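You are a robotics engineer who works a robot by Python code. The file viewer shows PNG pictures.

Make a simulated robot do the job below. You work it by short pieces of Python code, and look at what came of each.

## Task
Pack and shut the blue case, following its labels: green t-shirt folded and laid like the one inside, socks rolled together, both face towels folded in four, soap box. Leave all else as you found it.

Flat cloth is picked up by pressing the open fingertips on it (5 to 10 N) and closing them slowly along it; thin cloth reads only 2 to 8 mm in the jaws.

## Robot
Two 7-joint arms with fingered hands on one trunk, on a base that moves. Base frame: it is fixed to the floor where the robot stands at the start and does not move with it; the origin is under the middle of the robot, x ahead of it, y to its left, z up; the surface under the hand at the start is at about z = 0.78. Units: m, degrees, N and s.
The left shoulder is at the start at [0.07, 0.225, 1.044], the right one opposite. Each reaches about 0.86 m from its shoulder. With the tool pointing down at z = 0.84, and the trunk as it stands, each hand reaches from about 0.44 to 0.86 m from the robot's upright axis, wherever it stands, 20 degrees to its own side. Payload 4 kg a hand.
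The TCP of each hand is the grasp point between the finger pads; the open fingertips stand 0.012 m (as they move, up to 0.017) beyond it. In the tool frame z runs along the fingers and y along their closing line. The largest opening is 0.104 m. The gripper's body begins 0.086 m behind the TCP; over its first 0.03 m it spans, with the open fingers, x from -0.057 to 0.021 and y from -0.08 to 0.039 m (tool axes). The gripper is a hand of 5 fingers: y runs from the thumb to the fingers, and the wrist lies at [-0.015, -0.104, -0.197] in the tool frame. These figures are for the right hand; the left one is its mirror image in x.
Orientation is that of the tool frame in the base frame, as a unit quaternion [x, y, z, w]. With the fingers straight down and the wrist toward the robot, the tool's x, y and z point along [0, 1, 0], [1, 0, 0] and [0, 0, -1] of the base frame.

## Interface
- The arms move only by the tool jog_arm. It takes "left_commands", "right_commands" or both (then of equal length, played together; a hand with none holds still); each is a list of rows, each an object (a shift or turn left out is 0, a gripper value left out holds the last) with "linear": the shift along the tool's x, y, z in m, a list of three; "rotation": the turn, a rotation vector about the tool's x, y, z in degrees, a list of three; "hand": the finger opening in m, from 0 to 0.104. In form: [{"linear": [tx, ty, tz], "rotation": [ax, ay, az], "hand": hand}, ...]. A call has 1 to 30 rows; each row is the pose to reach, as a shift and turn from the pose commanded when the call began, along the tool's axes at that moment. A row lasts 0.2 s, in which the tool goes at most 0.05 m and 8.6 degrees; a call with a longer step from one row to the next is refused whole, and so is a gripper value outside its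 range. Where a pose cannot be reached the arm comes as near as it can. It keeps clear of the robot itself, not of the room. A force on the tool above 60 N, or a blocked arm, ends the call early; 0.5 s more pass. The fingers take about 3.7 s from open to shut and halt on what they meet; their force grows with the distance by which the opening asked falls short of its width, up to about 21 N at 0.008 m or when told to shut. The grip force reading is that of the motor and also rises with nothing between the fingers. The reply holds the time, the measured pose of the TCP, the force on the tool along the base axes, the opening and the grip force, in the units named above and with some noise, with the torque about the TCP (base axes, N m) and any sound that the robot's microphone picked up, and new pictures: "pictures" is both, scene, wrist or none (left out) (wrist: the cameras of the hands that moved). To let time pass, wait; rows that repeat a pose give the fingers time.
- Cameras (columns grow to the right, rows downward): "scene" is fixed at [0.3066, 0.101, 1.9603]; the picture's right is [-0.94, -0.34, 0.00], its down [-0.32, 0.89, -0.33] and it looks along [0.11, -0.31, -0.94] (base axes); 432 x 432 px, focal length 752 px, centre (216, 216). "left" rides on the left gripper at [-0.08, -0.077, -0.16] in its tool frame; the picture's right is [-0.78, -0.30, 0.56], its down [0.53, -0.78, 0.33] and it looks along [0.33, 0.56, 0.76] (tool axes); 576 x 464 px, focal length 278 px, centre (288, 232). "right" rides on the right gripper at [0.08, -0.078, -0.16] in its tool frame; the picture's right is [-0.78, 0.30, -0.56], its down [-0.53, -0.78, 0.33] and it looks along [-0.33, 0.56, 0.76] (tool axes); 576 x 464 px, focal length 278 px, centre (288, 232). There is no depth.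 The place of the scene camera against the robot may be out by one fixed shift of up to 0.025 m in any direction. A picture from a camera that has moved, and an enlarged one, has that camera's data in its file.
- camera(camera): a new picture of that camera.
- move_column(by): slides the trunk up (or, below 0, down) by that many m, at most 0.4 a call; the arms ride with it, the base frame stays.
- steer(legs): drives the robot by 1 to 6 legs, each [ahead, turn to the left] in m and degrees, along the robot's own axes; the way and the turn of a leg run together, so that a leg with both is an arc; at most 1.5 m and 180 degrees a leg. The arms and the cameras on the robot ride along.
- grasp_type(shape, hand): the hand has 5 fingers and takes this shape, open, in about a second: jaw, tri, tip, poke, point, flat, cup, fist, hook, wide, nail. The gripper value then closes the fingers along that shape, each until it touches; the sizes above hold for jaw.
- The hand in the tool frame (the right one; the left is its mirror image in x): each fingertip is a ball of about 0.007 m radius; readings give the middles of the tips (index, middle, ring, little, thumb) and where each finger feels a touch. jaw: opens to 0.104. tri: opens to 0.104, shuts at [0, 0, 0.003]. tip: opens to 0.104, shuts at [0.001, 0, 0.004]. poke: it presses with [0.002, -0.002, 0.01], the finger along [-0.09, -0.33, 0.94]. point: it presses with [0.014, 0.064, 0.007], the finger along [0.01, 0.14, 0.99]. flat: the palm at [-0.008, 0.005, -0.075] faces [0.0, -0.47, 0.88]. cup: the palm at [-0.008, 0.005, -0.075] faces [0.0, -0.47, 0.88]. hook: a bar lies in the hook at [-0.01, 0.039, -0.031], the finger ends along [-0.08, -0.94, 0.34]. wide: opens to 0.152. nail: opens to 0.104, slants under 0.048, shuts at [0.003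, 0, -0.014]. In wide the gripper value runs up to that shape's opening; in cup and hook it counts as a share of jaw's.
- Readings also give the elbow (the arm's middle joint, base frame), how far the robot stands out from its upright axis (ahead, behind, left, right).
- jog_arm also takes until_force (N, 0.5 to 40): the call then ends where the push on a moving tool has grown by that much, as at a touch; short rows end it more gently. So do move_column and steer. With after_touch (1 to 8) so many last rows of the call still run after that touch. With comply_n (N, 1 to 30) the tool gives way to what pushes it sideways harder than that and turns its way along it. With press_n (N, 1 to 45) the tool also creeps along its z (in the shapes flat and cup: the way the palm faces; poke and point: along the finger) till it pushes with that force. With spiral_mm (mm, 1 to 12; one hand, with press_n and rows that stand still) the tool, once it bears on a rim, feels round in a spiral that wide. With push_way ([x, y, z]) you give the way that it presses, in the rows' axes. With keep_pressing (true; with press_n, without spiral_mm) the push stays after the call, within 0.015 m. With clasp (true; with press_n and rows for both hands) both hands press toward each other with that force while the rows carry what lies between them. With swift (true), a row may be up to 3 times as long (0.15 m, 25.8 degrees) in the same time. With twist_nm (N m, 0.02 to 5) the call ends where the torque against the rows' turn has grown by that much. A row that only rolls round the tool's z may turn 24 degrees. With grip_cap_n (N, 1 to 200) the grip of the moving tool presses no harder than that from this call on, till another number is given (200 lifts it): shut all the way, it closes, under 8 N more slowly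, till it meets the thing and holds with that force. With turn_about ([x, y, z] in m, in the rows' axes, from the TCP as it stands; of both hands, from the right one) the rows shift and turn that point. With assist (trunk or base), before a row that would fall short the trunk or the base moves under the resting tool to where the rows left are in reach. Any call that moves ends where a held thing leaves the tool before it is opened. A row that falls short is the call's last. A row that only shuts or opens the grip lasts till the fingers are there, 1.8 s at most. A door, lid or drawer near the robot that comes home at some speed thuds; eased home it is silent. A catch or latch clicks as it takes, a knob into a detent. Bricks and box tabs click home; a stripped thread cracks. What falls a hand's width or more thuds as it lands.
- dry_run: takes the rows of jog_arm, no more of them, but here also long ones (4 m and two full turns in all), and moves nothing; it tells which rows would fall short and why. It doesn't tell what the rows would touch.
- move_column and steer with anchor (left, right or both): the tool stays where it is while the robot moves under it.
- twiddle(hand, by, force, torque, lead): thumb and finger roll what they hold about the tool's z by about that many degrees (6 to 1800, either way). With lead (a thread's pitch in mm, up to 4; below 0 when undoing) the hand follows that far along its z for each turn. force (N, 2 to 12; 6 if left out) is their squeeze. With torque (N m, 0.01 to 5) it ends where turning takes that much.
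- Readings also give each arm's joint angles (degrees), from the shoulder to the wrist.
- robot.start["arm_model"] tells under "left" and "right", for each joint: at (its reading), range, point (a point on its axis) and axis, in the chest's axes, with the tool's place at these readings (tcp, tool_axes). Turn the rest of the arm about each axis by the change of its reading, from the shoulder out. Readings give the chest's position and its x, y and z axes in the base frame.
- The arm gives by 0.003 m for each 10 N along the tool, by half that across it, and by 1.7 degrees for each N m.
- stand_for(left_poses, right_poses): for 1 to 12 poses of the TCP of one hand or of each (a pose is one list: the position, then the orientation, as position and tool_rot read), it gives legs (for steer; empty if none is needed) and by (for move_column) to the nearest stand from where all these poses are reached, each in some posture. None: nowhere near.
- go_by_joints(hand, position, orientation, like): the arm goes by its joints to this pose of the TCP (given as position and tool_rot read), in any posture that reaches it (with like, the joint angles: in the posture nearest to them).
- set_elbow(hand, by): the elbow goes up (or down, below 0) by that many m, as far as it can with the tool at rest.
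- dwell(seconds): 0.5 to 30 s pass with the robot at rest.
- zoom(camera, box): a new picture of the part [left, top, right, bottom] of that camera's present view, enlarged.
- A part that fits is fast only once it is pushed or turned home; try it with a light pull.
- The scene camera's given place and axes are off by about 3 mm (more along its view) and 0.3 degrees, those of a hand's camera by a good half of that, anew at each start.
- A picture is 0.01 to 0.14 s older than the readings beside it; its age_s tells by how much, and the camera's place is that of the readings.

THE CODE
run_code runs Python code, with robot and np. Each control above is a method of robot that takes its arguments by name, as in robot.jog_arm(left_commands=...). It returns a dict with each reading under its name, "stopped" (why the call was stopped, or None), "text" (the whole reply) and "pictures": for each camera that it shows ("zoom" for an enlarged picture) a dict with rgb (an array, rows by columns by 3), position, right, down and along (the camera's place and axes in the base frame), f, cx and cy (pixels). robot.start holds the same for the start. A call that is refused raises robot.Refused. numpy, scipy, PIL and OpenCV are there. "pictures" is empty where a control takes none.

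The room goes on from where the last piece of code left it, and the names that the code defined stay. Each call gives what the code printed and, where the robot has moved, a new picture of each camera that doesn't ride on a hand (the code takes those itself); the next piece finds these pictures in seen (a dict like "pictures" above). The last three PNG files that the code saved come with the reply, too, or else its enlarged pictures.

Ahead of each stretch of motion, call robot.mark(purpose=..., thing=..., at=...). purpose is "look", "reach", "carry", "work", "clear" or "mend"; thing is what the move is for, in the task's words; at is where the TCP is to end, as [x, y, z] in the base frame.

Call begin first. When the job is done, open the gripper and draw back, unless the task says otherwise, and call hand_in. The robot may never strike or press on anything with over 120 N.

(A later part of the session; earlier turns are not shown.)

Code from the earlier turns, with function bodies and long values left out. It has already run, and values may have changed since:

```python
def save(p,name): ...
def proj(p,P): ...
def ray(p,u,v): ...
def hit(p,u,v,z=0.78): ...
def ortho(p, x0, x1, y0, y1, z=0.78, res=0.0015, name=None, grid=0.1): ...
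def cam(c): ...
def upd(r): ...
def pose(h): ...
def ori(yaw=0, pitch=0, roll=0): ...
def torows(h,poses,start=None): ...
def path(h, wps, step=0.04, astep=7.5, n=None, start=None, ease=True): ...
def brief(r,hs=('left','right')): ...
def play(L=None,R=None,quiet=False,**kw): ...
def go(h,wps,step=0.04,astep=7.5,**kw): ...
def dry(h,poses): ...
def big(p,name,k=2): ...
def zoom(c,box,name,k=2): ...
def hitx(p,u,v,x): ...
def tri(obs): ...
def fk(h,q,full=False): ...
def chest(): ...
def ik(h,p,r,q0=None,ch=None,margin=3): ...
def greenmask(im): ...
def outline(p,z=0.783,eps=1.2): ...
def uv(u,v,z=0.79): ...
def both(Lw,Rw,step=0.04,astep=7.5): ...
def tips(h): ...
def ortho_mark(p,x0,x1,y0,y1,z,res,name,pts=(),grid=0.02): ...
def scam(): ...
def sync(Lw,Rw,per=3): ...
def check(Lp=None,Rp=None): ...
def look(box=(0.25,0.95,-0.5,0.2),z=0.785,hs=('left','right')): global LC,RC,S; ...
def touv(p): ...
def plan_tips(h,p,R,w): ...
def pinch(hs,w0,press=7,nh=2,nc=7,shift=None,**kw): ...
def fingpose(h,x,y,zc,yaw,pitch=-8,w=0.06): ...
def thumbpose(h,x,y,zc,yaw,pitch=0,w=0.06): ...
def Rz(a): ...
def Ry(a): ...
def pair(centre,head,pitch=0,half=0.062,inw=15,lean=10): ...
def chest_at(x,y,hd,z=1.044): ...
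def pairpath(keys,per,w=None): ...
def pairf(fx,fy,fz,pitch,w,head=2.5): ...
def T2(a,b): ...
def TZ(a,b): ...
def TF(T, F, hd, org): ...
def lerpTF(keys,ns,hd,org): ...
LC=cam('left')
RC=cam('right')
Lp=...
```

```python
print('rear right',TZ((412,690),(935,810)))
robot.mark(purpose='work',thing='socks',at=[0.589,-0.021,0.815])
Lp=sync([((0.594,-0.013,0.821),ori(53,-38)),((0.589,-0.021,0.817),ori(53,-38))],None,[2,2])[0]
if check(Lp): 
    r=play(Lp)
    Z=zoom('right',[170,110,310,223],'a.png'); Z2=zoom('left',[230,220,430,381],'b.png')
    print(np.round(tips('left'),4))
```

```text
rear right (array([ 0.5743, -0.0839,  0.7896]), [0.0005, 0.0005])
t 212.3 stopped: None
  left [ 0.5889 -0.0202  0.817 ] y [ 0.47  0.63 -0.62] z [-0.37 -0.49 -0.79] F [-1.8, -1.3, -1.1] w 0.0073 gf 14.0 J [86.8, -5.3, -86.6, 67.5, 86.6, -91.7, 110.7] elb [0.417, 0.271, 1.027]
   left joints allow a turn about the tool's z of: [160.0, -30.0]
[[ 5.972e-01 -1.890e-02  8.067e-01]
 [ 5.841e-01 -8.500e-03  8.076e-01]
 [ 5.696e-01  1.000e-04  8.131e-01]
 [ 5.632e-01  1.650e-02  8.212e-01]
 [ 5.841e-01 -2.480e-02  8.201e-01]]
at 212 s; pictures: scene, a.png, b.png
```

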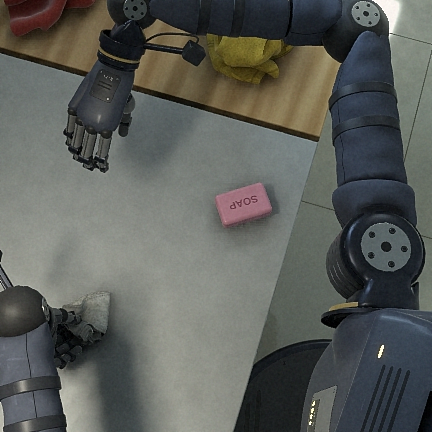

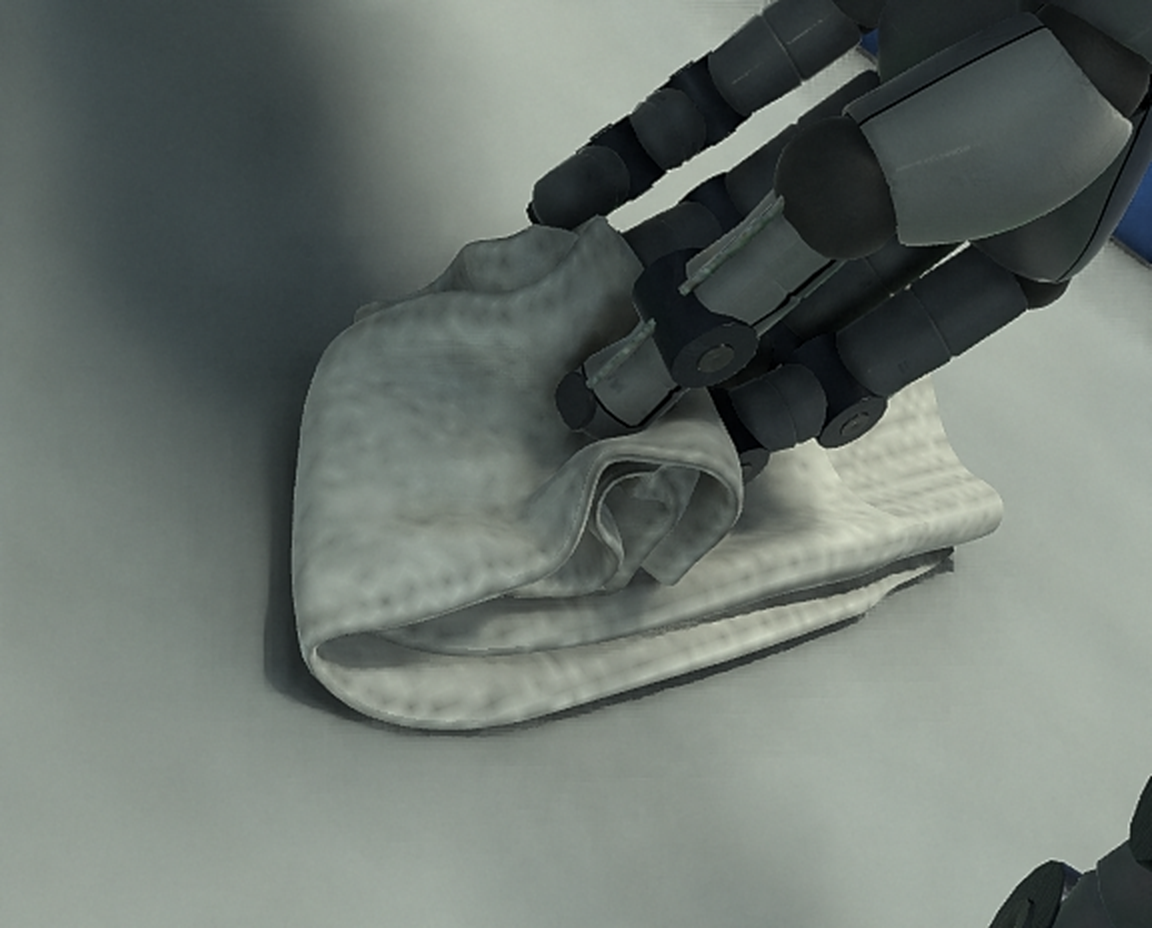

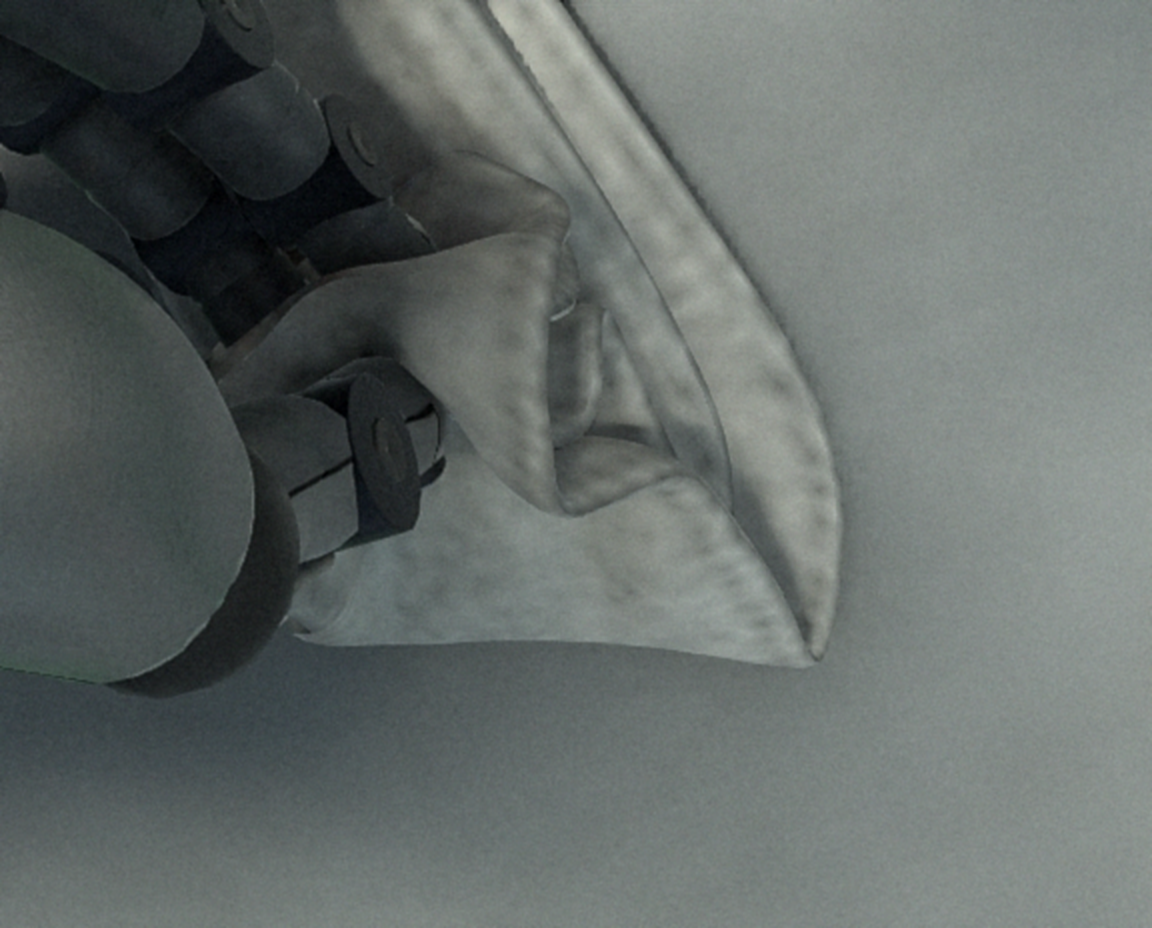

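```python
robot.mark(purpose='work',thing='socks',at=[0.595,-0.02,0.86])
org=(0.5841,-0.0248); hd=52
keys=[(0,0.820,0.013,0.8075),(0.001,0.814,0.036,0.806),(0.002,0.812,0.062,0.811),(0.0,0.835,0.064,0.838)]
Lp=lerpTF(keys,[4,4,2],hd,org)
Lp+=[((0.594,-0.016,0.858),ori(48,2),0.058),((0.585,-0.028,0.866),ori(44,2),0.064)]
for h,hd_,pt,p in [('left',40,10,(0.565,-0.055,0.80)),('left',35,12,(0.565,-0.055,0.80)),('left',57,-35,(0.64,0.06,0.82)),('right',40,10,(0.565,-0.055,0.80))]:
    q,e,ea,el=ik(h,p,ori(hd_,pt)); print(h,hd_,pt,p,np.round(q),round(e,1),round(ea,1),np.round(el,2))
if check(Lp): 
    r=play(Lp)
    Z=zoom('right',[170,110,310,223],'a.png'); Z2=zoom('left',[230,220,430,381],'b.png')
    print(np.round(tips('left'),4))
```

```text
left 40 10 (0.565, -0.055, 0.8) [  81.  -20.  -95.   81.   43. -112.  120.] 3.5 1.7 [0.41 0.19 1.  ]
left 35 12 (0.565, -0.055, 0.8) [  81.  -20.  -95.   83.   39. -112.  116.] 0.6 0.3 [0.41 0.19 0.99]
left 57 -35 (0.64, 0.06, 0.82) [ 88.  -0. -87.  61.  85. -92. 103.] 0.0 0.0 [0.41 0.3  1.03]
right 40 10 (0.565, -0.055, 0.8) [ 58.  68. -71. 136.  40. -57.  51.] 0.0 0.0 [ 0.4  -0.46  0.98]
t 215.2 stopped: None
  left [ 0.5855 -0.0283  0.866 ] y [0.72 0.69 0.03] z [ 0.02  0.02 -1.  ] F [-1.4, -1.2, -1.4] w 0.0625 gf 0.1 J [98.3, -16.7, -94.9, 77.7, 66.1, -105.3, 119.7] elb [0.415, 0.205, 1.086]
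   left joints allow a turn about the tool's z of: [190.0, -10.0]
[[ 0.6178 -0.0065  0.8628]
 [ 0.6059  0.0064  0.8629]
 [ 0.5949  0.0207  0.8671]
 [ 0.5846  0.031   0.8799]
 [ 0.5574 -0.0541  0.8614]]
at 215 s; pictures: scene, a.png, b.png
```

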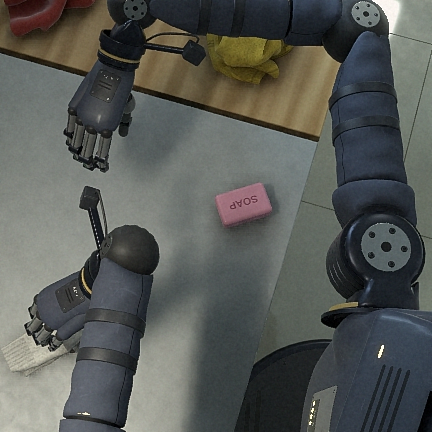

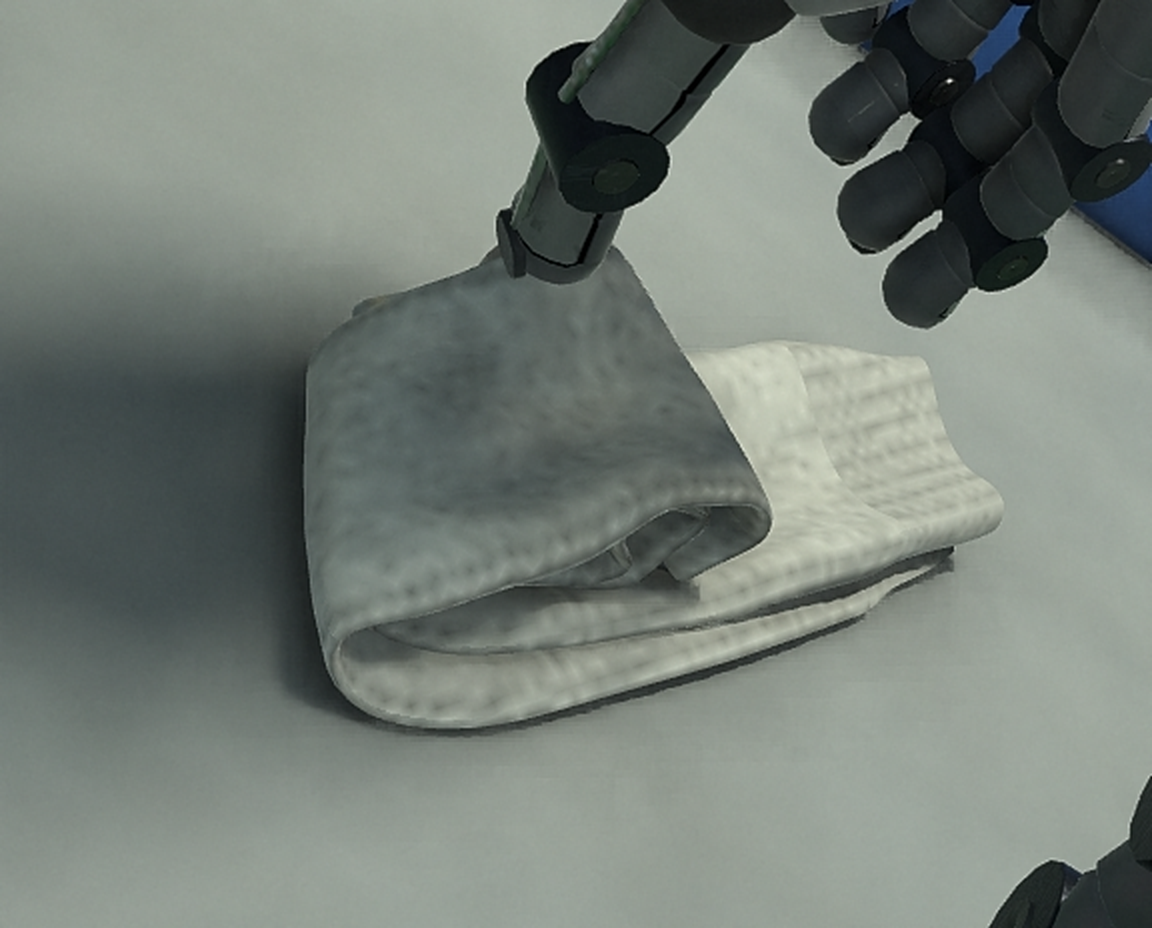

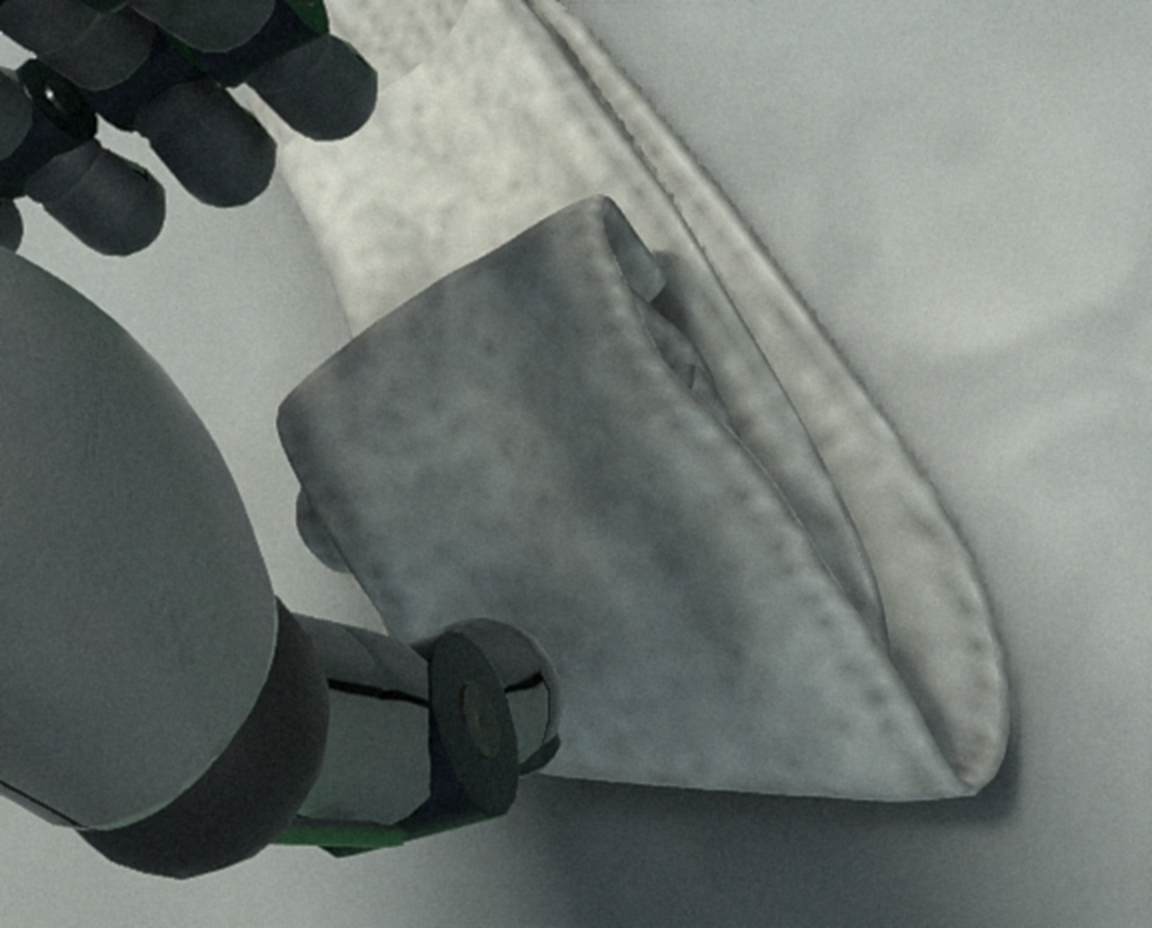

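```python
for nm,a,b in [('rear right',(338,645),(965,790)),('front right',(765,510),(603,198)),('front left',(615,250),(280,410)),('flap right',(680,580),(663,285))]:
    print(nm,TZ(a,b))
print('rear left',hit(Z,306/2,375/2,0.80),hit(Z,306/2,375/2,0.79))
for nm,a,z in[('cuff top R',(1003,505),0.793),('cuff top L',(920,357),0.79),('cuff low R',(953,555),0.783)]: print(nm,hit(Z,a[0]/2,a[1]/2,z))
LC=cam('left'); RC=cam('right')
ortho(LC,0.50,0.72,-0.12,0.12,z=0.805,res=0.0004,name='a.png',grid=0.02)
ortho(RC,0.50,0.72,-0.12,0.12,z=0.79,res=0.0004,name='b.png',grid=0.02)
```

```text
rear right (array([ 0.5608, -0.0854,  0.791 ]), [0.0003, 0.0003])
front right (array([ 0.6187, -0.0228,  0.817 ]), [0.0021, 0.0021])
front left (array([0.574 , 0.0225, 0.8155]), [0.001, 0.001])
flap right (array([ 0.6133, -0.0244,  0.7934]), [0.0007, 0.0007])
rear left [ 0.53556193 -0.04082426  0.8       ] [ 0.5360415  -0.02850228  0.79      ]
cuff top R [0.68094578 0.06409674 0.793     ]
cuff top L [0.65360788 0.10079053 0.79      ]
cuff low R [0.67589111 0.0506578  0.783     ]
at 215 s; pictures: a.png, b.png
```

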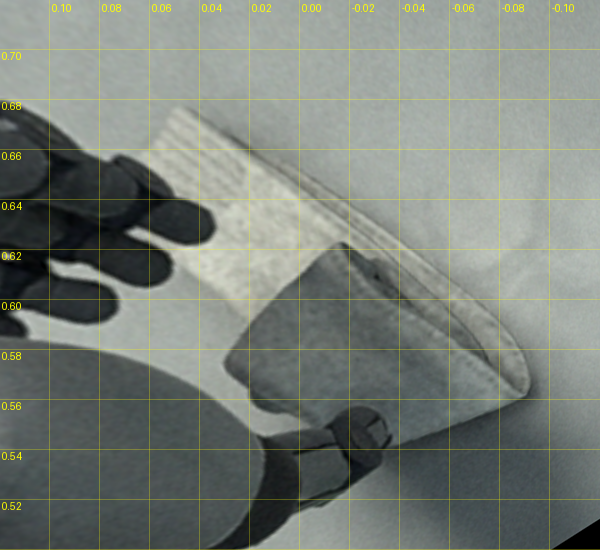

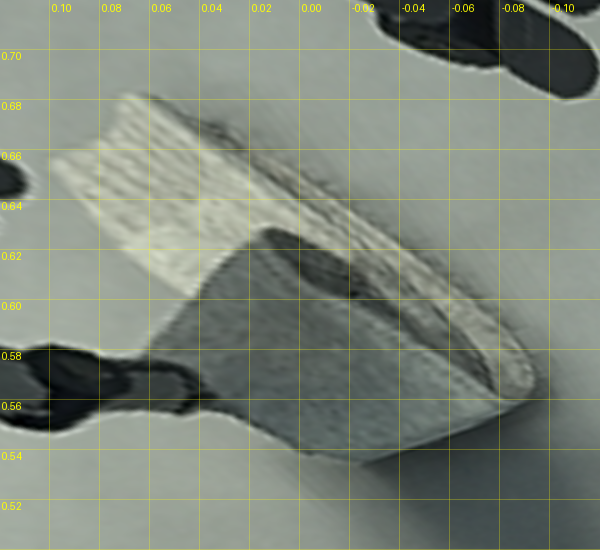

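```python
org=(0.537,-0.066); hd=35
k0=(0,0.7885,0.063,0.803)
a=TF(k0[:2],k0[2:],hd,org)
keys=[k0,(0.018,0.7885,0.063,0.801),(0.034,0.794,0.061,0.801),(0.045,0.799,0.059,0.802)]
robot.mark(purpose='work',thing='socks',at=[0.579,-0.036,0.804])
Lp=sync([((a[0][0]+0.002,a[0][1]+0.002,0.832),a[1],a[2]),a],None,[3,3])[0]
Lp+=lerpTF(keys,[4,3,3],hd,org)
Lp+=[Lp[-1]]
if check(Lp): 
    r=play(Lp,grip_cap_n=14)
    Z=zoom('right',[170,110,310,223],'a.png'); Z2=zoom('left',[220,190,420,351],'b.png')
    print(np.round(tips('left'),4))
```

```text
t 219.1 stopped: None
  left [ 0.5787 -0.0375  0.8041] y [0.8  0.56 0.21] z [ 0.17  0.11 -0.98] F [-0.9, -1.7, 1.3] w 0.0141 gf 14.1 J [81.8, -17.3, -95.1, 83.8, 39.1, -110.6, 114.9] elb [0.415, 0.202, 0.997]
   left joints allow a turn about the tool's z of: [190.0, -10.0]
[[ 0.5942 -0.0341  0.8032]
 [ 0.5834 -0.0222  0.8033]
 [ 0.5712 -0.0085  0.8057]
 [ 0.5631  0.003   0.818 ]
 [ 0.5762 -0.042   0.8039]]
at 219 s; pictures: scene, a.png, b.png
```

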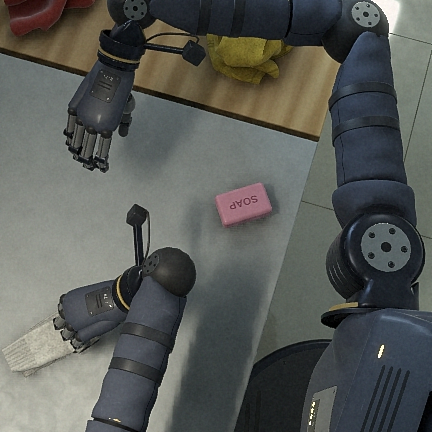

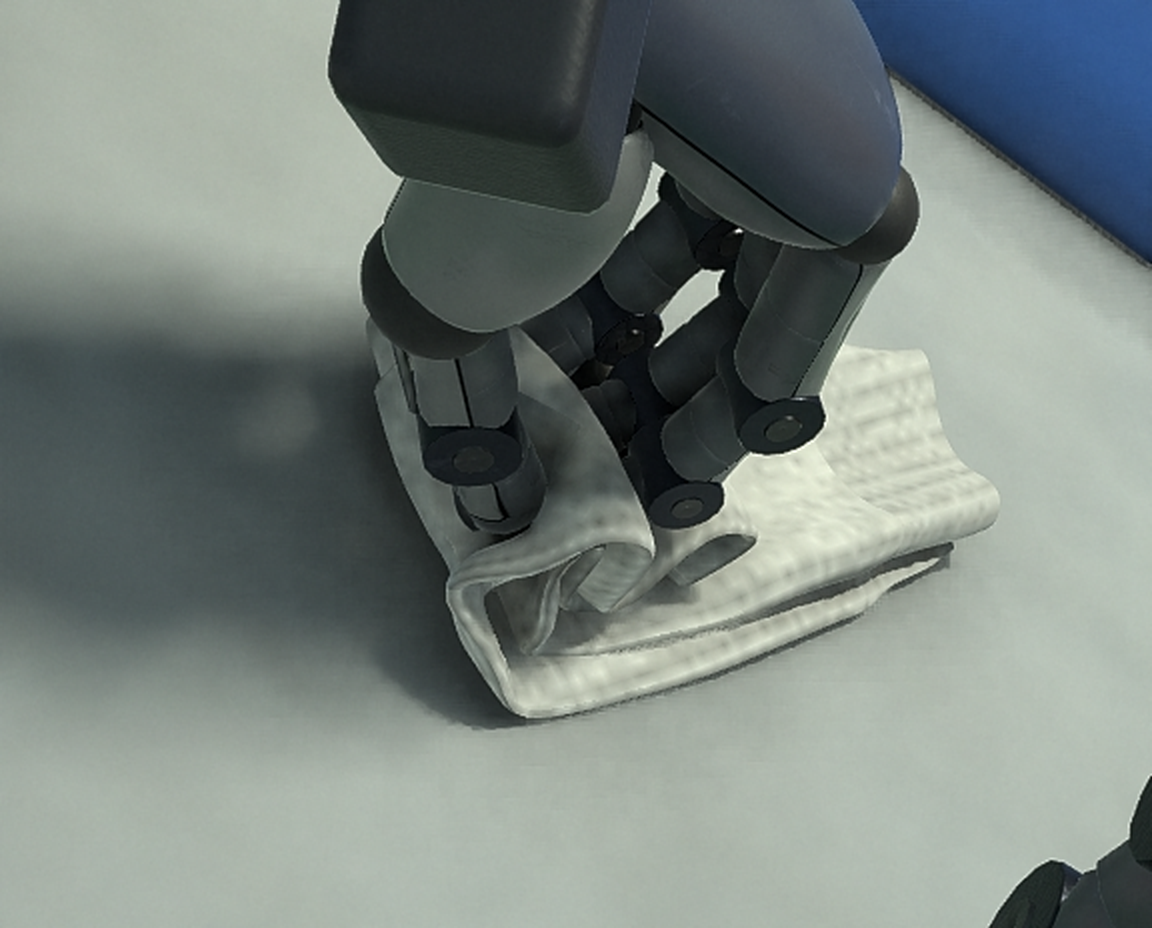

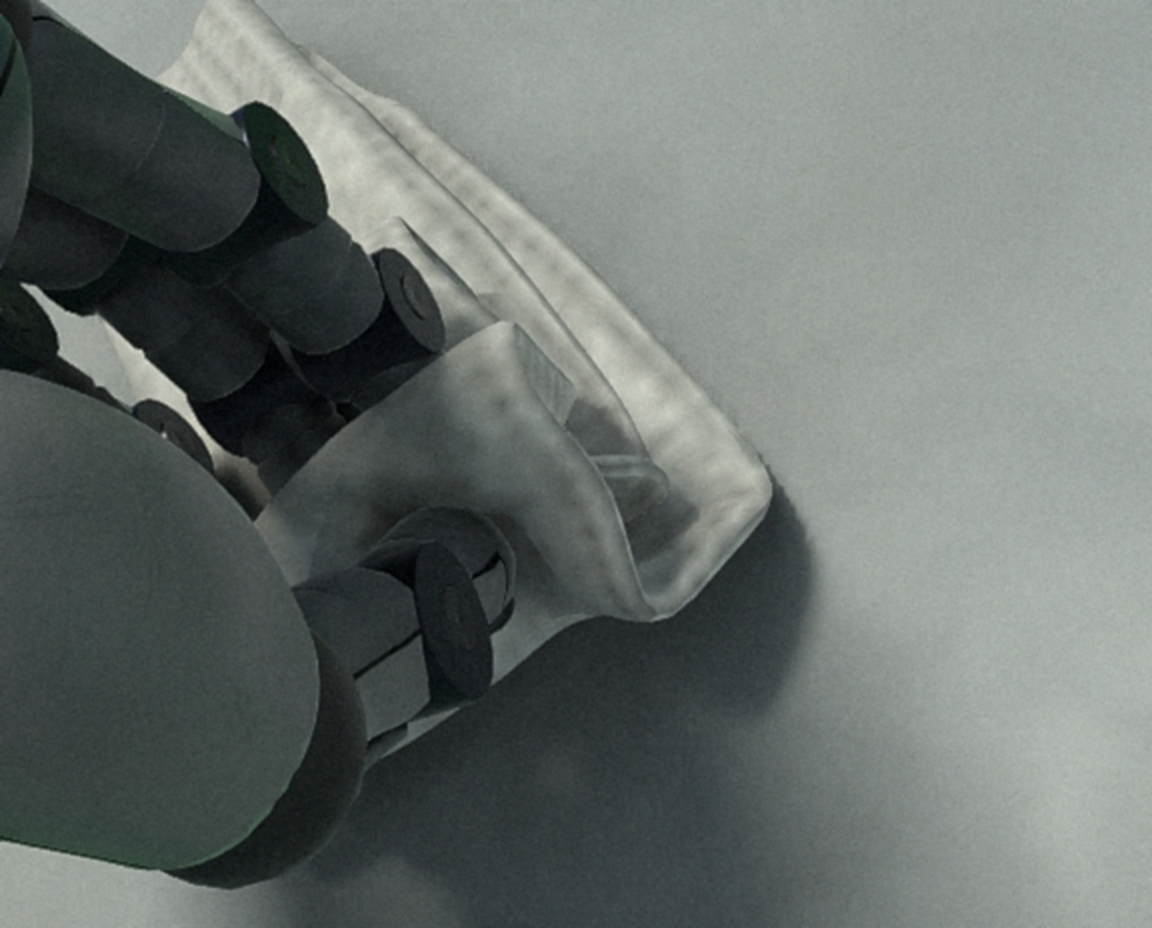

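```python
def PL(al,lat,z): return (0.548+0.60*al-0.80*lat,-0.053+0.80*al+0.60*lat,z)
robot.mark(purpose='work',thing='socks',at=list(PL(0.112,-0.022,0.83)))
Lp=sync([(PL(0.037,-0.015,0.827),ori(37,-6)),(PL(0.066,-0.017,0.848),ori(44,-32)),(PL(0.094,-0.020,0.845),ori(49,-38))],None,[3,4,2])[0]
if check(Lp): 
    r=play(Lp)
    Z=zoom('right',[190,110,330,223],'a.png'); Z2=zoom('left',[230,200,430,361],'b.png')
    print(np.round(tips('left'),4))
```

```text
t 221.7 stopped: None
  left [0.6206 0.0107 0.8454] y [ 0.52  0.6  -0.61] z [-0.4  -0.46 -0.79] F [-3.6, -3.3, -0.1] w 0.0089 gf 14.2 J [91.1, -5.4, -86.4, 58.9, 89.8, -93.5, 98.6] elb [0.417, 0.271, 1.047]
   left joints allow a turn about the tool's z of: [140.0, -30.0]
[[0.6296 0.0123 0.8348]
 [0.6165 0.0224 0.8365]
 [0.6026 0.0327 0.84  ]
 [0.5971 0.0495 0.8507]
 [0.6168 0.0052 0.8484]]
at 223 s; pictures: scene, a.png, b.png
```

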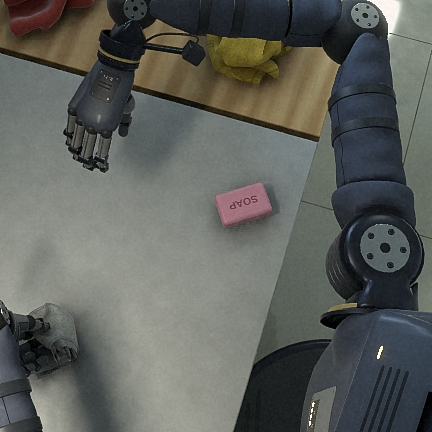

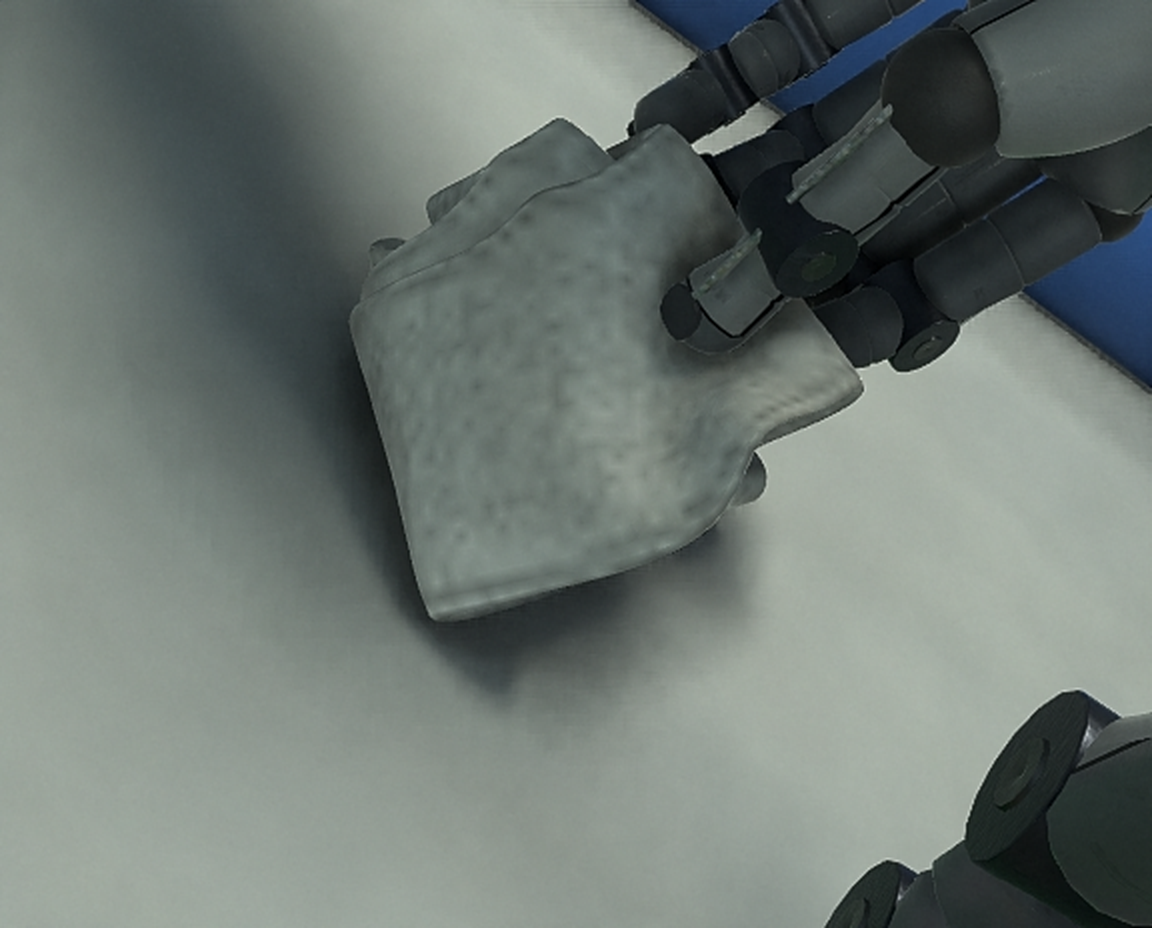

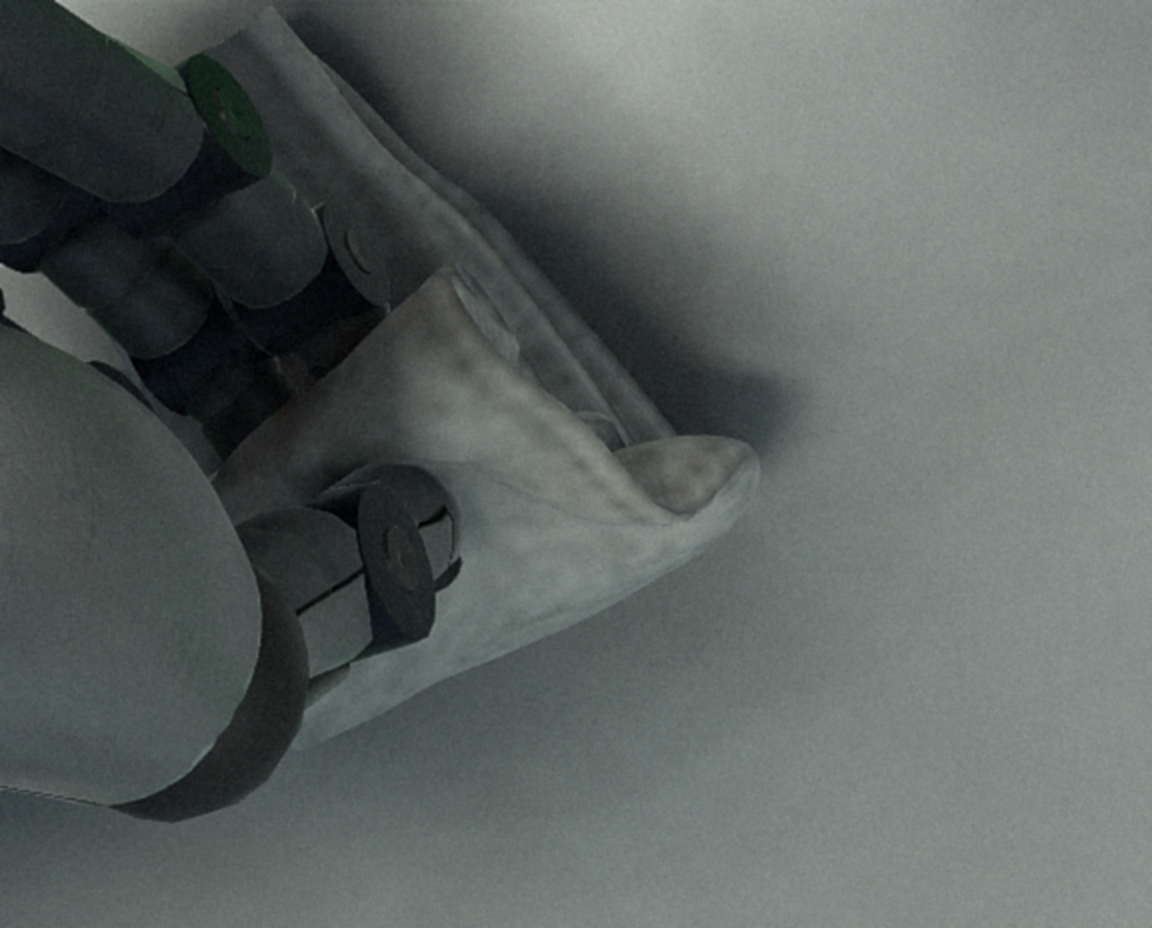

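```python
print('cuff',TZ((760,485),(272,8)),'rear right',TZ((435,615),(752,450)),'front right',TZ((860,385),(450,268)))
print(hit(Z2,272/2,8/2,0.793),hit(Z,352/2,315/2,0.795),hit(Z,352/2,315/2,0.805))
LC=cam('left'); RC=cam('right'); S=scam()
ortho(LC,0.50,0.72,-0.10,0.14,z=0.79,res=0.0004,name='a.png',grid=0.02)
ortho(S,0.50,0.72,-0.10,0.14,z=0.81,res=0.0004,name='b.png',grid=0.02)
Z3=zoom('left',[200,170,380,315],'c.png')
```

```text
cuff (array([0.6611, 0.049 , 0.7939]), [0.002, 0.002]) rear right (array([ 0.608 , -0.0346,  0.7801]), [0.0056, 0.0056]) front right (array([0.6487, 0.007 , 0.8522]), [0.0024, 0.0024])
[0.66278131 0.04819219 0.793     ] [0.56429246 0.01595905 0.795     ] [0.56276328 0.00177833 0.805     ]
at 226 s; pictures: a.png, b.png, c.png
```

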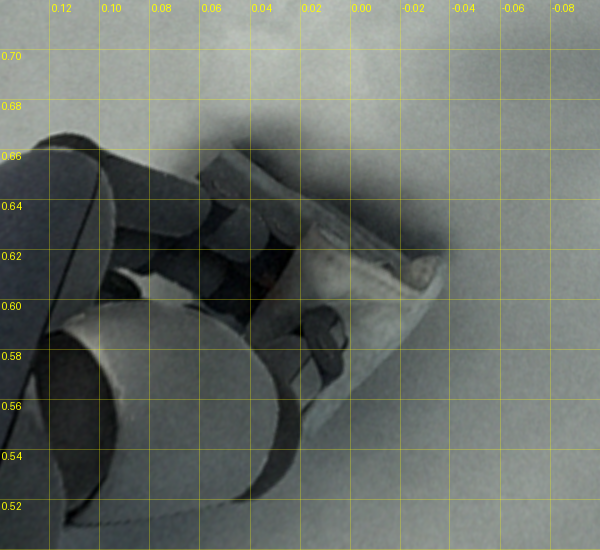

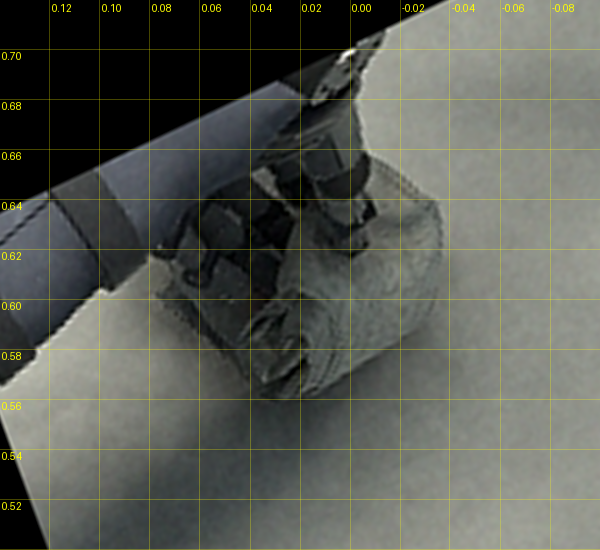

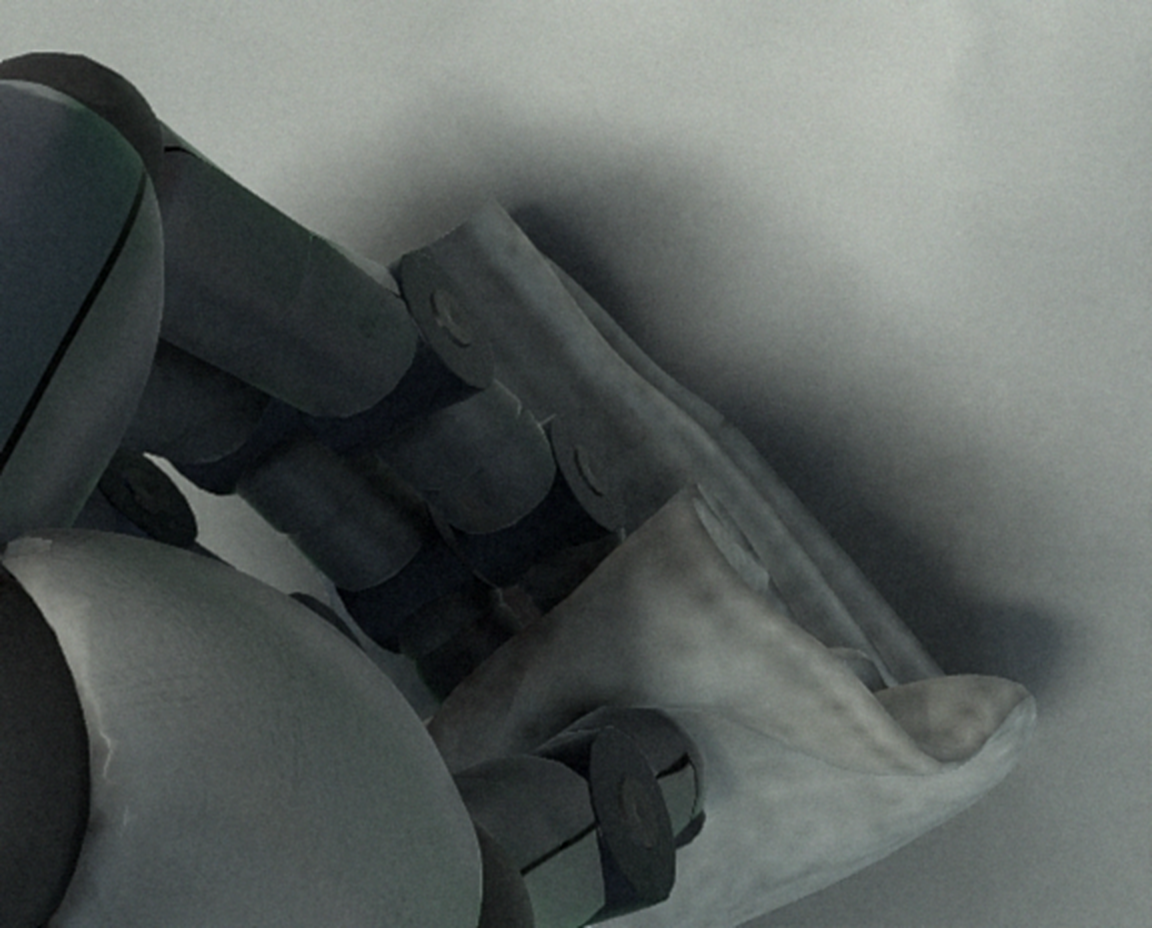

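```python
Z3=zoom('scene',[15,300,90,375],'c.png')
```

```text
at 226 s; pictures: c.png
```

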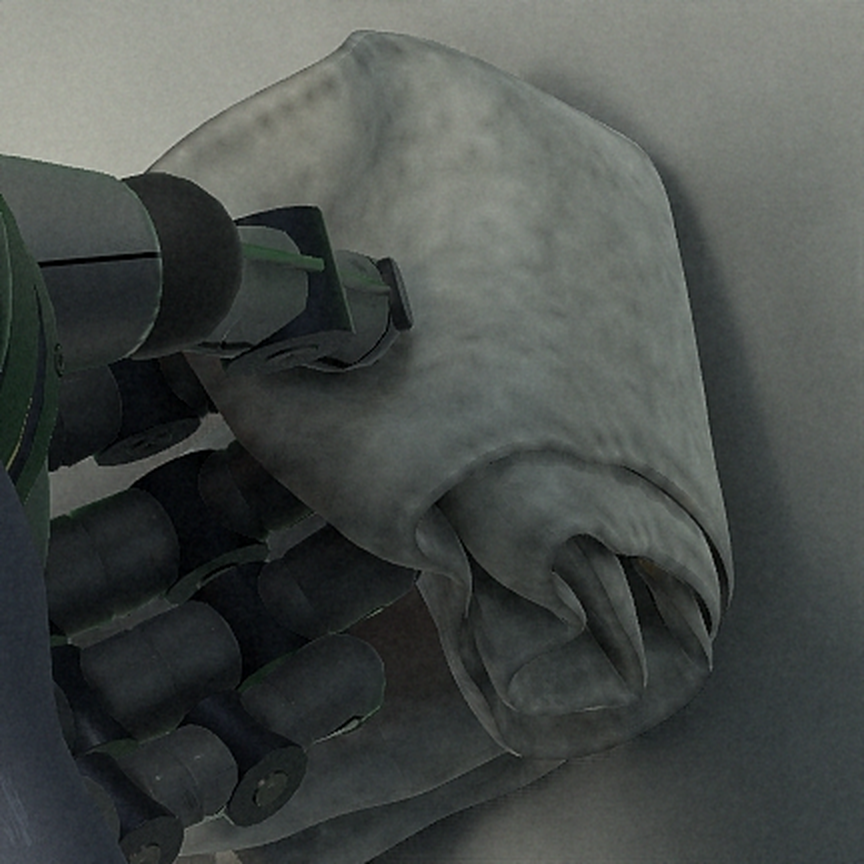

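```python
robot.mark(purpose='work',thing='socks',at=list(PL(0.13,-0.02,0.87)))
Lp=sync([(PL(0.106,-0.019,0.836),ori(51,-38)),(PL(0.111,-0.018,0.824),ori(52,-36))],None,[2,2])[0]
pT=plan_tips('left',Lp[-1][0],Lp[-1][1],0.0)[3]; print(pT)
org=(pT[0],pT[1]); hd=52
keys=[(0,pT[2],0.012,pT[2]-0.0095),(0.001,0.821,0.036,0.810),(0.002,0.819,0.064,0.814),(0.0,0.845,0.066,0.848)]
Lp+=lerpTF(keys,[4,4,2],hd,org)
Lp+=[(np.array(PL(0.125,-0.018,0.870)),ori(52,2),0.06),(np.array(PL(0.11,-0.018,0.876)),ori(52,3),0.066)]
if check(Lp): 
    r=play(Lp)
    Z=zoom('right',[190,110,330,223],'a.png'); Z2=zoom('left',[230,220,430,381],'b.png'); Z3=zoom('scene',[0,300,90,390],'c.png')
    print(np.round(tips('left'),4))
```

```text
[0.62424687 0.01891627 0.82528294]
t 229.4 stopped: None
  left [0.6278 0.0239 0.876 ] y [0.62 0.79 0.05] z [ 0.03  0.04 -1.  ] F [-1.1, -2.2, 0.0] w 0.0631 gf 0.1 J [98.0, -13.0, -94.9, 71.7, 64.6, -106.1, 117.0] elb [0.417, 0.226, 1.085]
   left joints allow a turn about the tool's z of: [180.0, -20.0]
[[ 0.6564  0.0503  0.8741]
 [ 0.6439  0.0622  0.874 ]
 [ 0.6306  0.0736  0.8785]
 [ 0.6194  0.0831  0.8904]
 [ 0.603  -0.0085  0.8708]]
at 229 s; pictures: scene, a.png, b.png, c.png
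```

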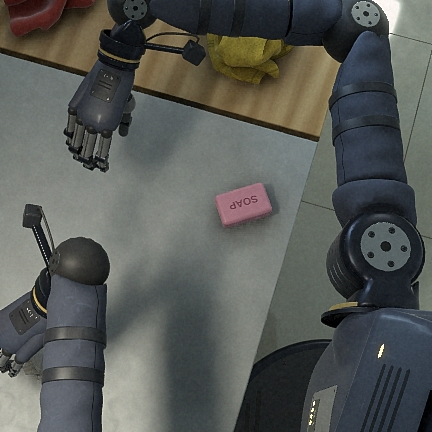

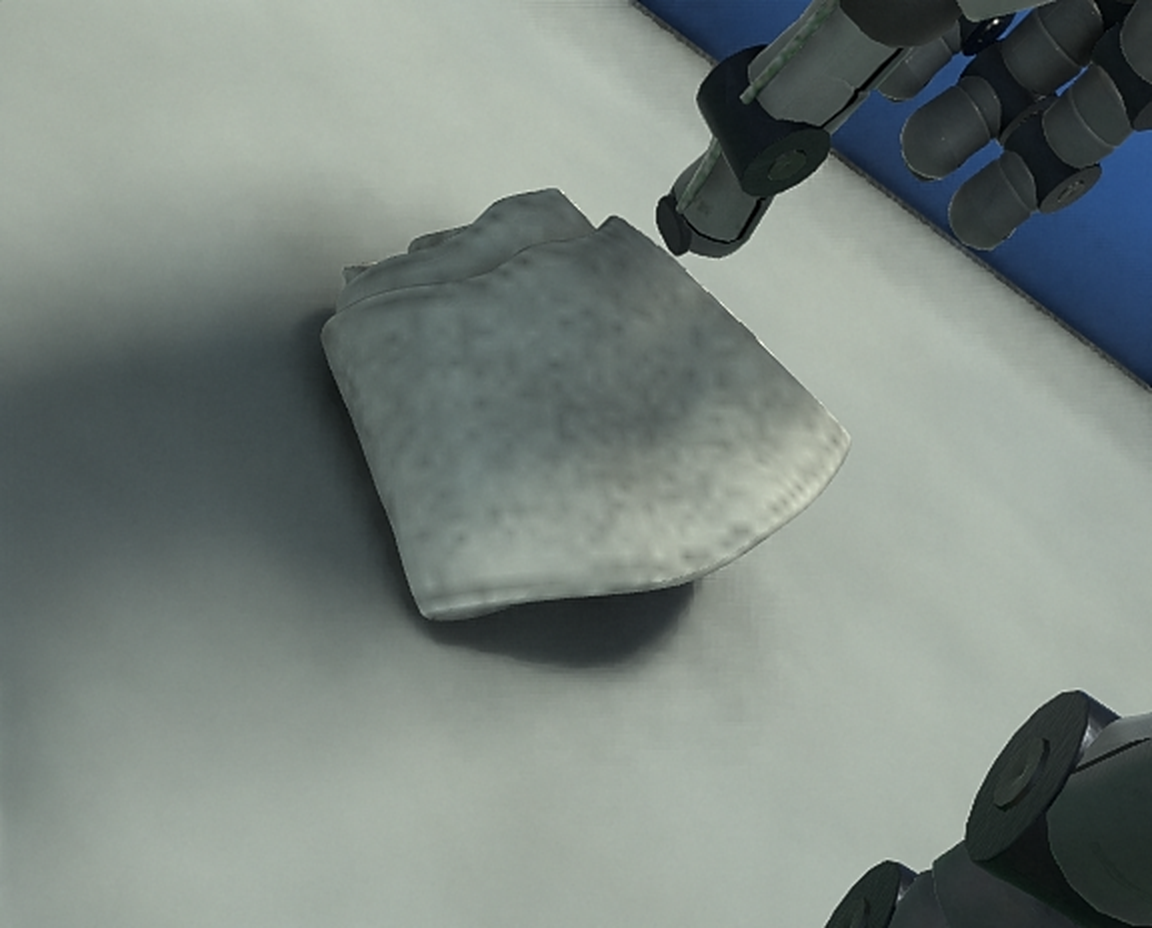

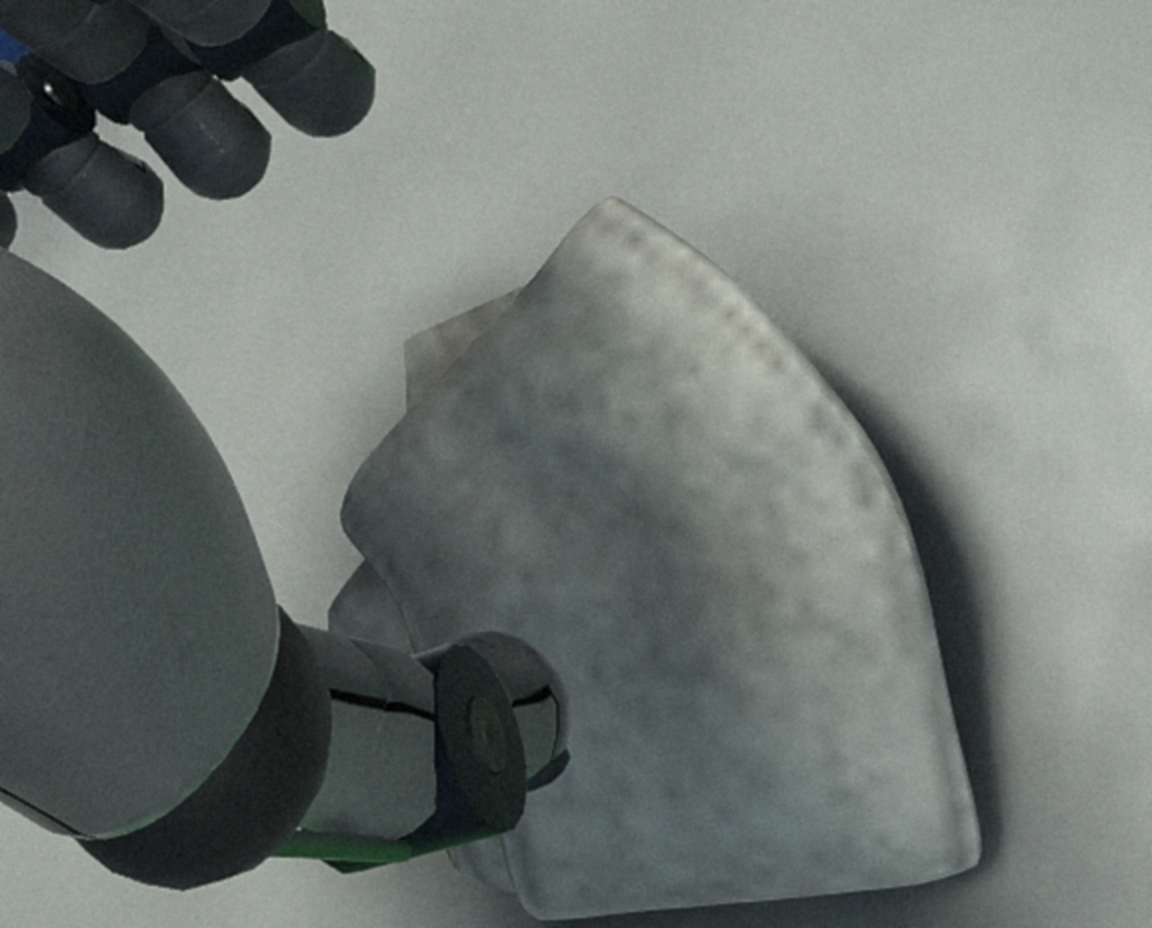

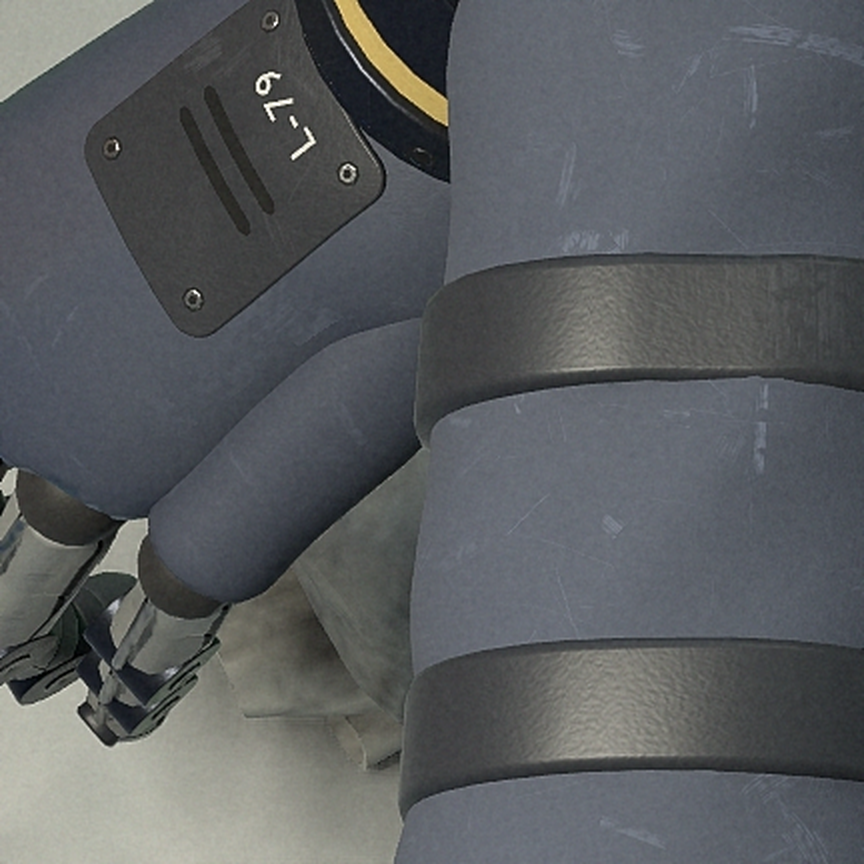

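```python
for nm,a,b in [('rear right',(428,612),(975,862)),('rear left',(324,330),(538,915)),('front right',(850,440),(612,198)),('front left',(610,217),(342,515)),('heel',(700,578),(895,490))]:
    print(nm,TZ(a,b))
print('cuff L',hit(Z2,405/2,340/2,0.79),hit(Z3,245/2,715/2,0.79),hit(Z3,365/2,768/2,0.785))
LC=cam('left'); RC=cam('right')
ortho(LC,0.52,0.72,-0.08,0.14,z=0.81,res=0.0004,name='a.png',grid=0.02)
```

```text
rear right (array([ 0.602 , -0.0345,  0.7828]), [0.0007, 0.0007])
rear left (array([0.5617, 0.0158, 0.7881]), [0.0001, 0.0001])
front right (array([0.6629, 0.0353, 0.8253]), [0.0006, 0.0006])
front left (array([0.6005, 0.0582, 0.8207]), [0.0012, 0.0012])
heel (array([ 0.6426, -0.0148,  0.8108]), [0.0002, 0.0002])
cuff L [0.62911034 0.08361517 0.79      ] [0.63335247 0.05913001 0.79      ] [0.61315625 0.05996367 0.785     ]
at 229 s; pictures: a.png
```

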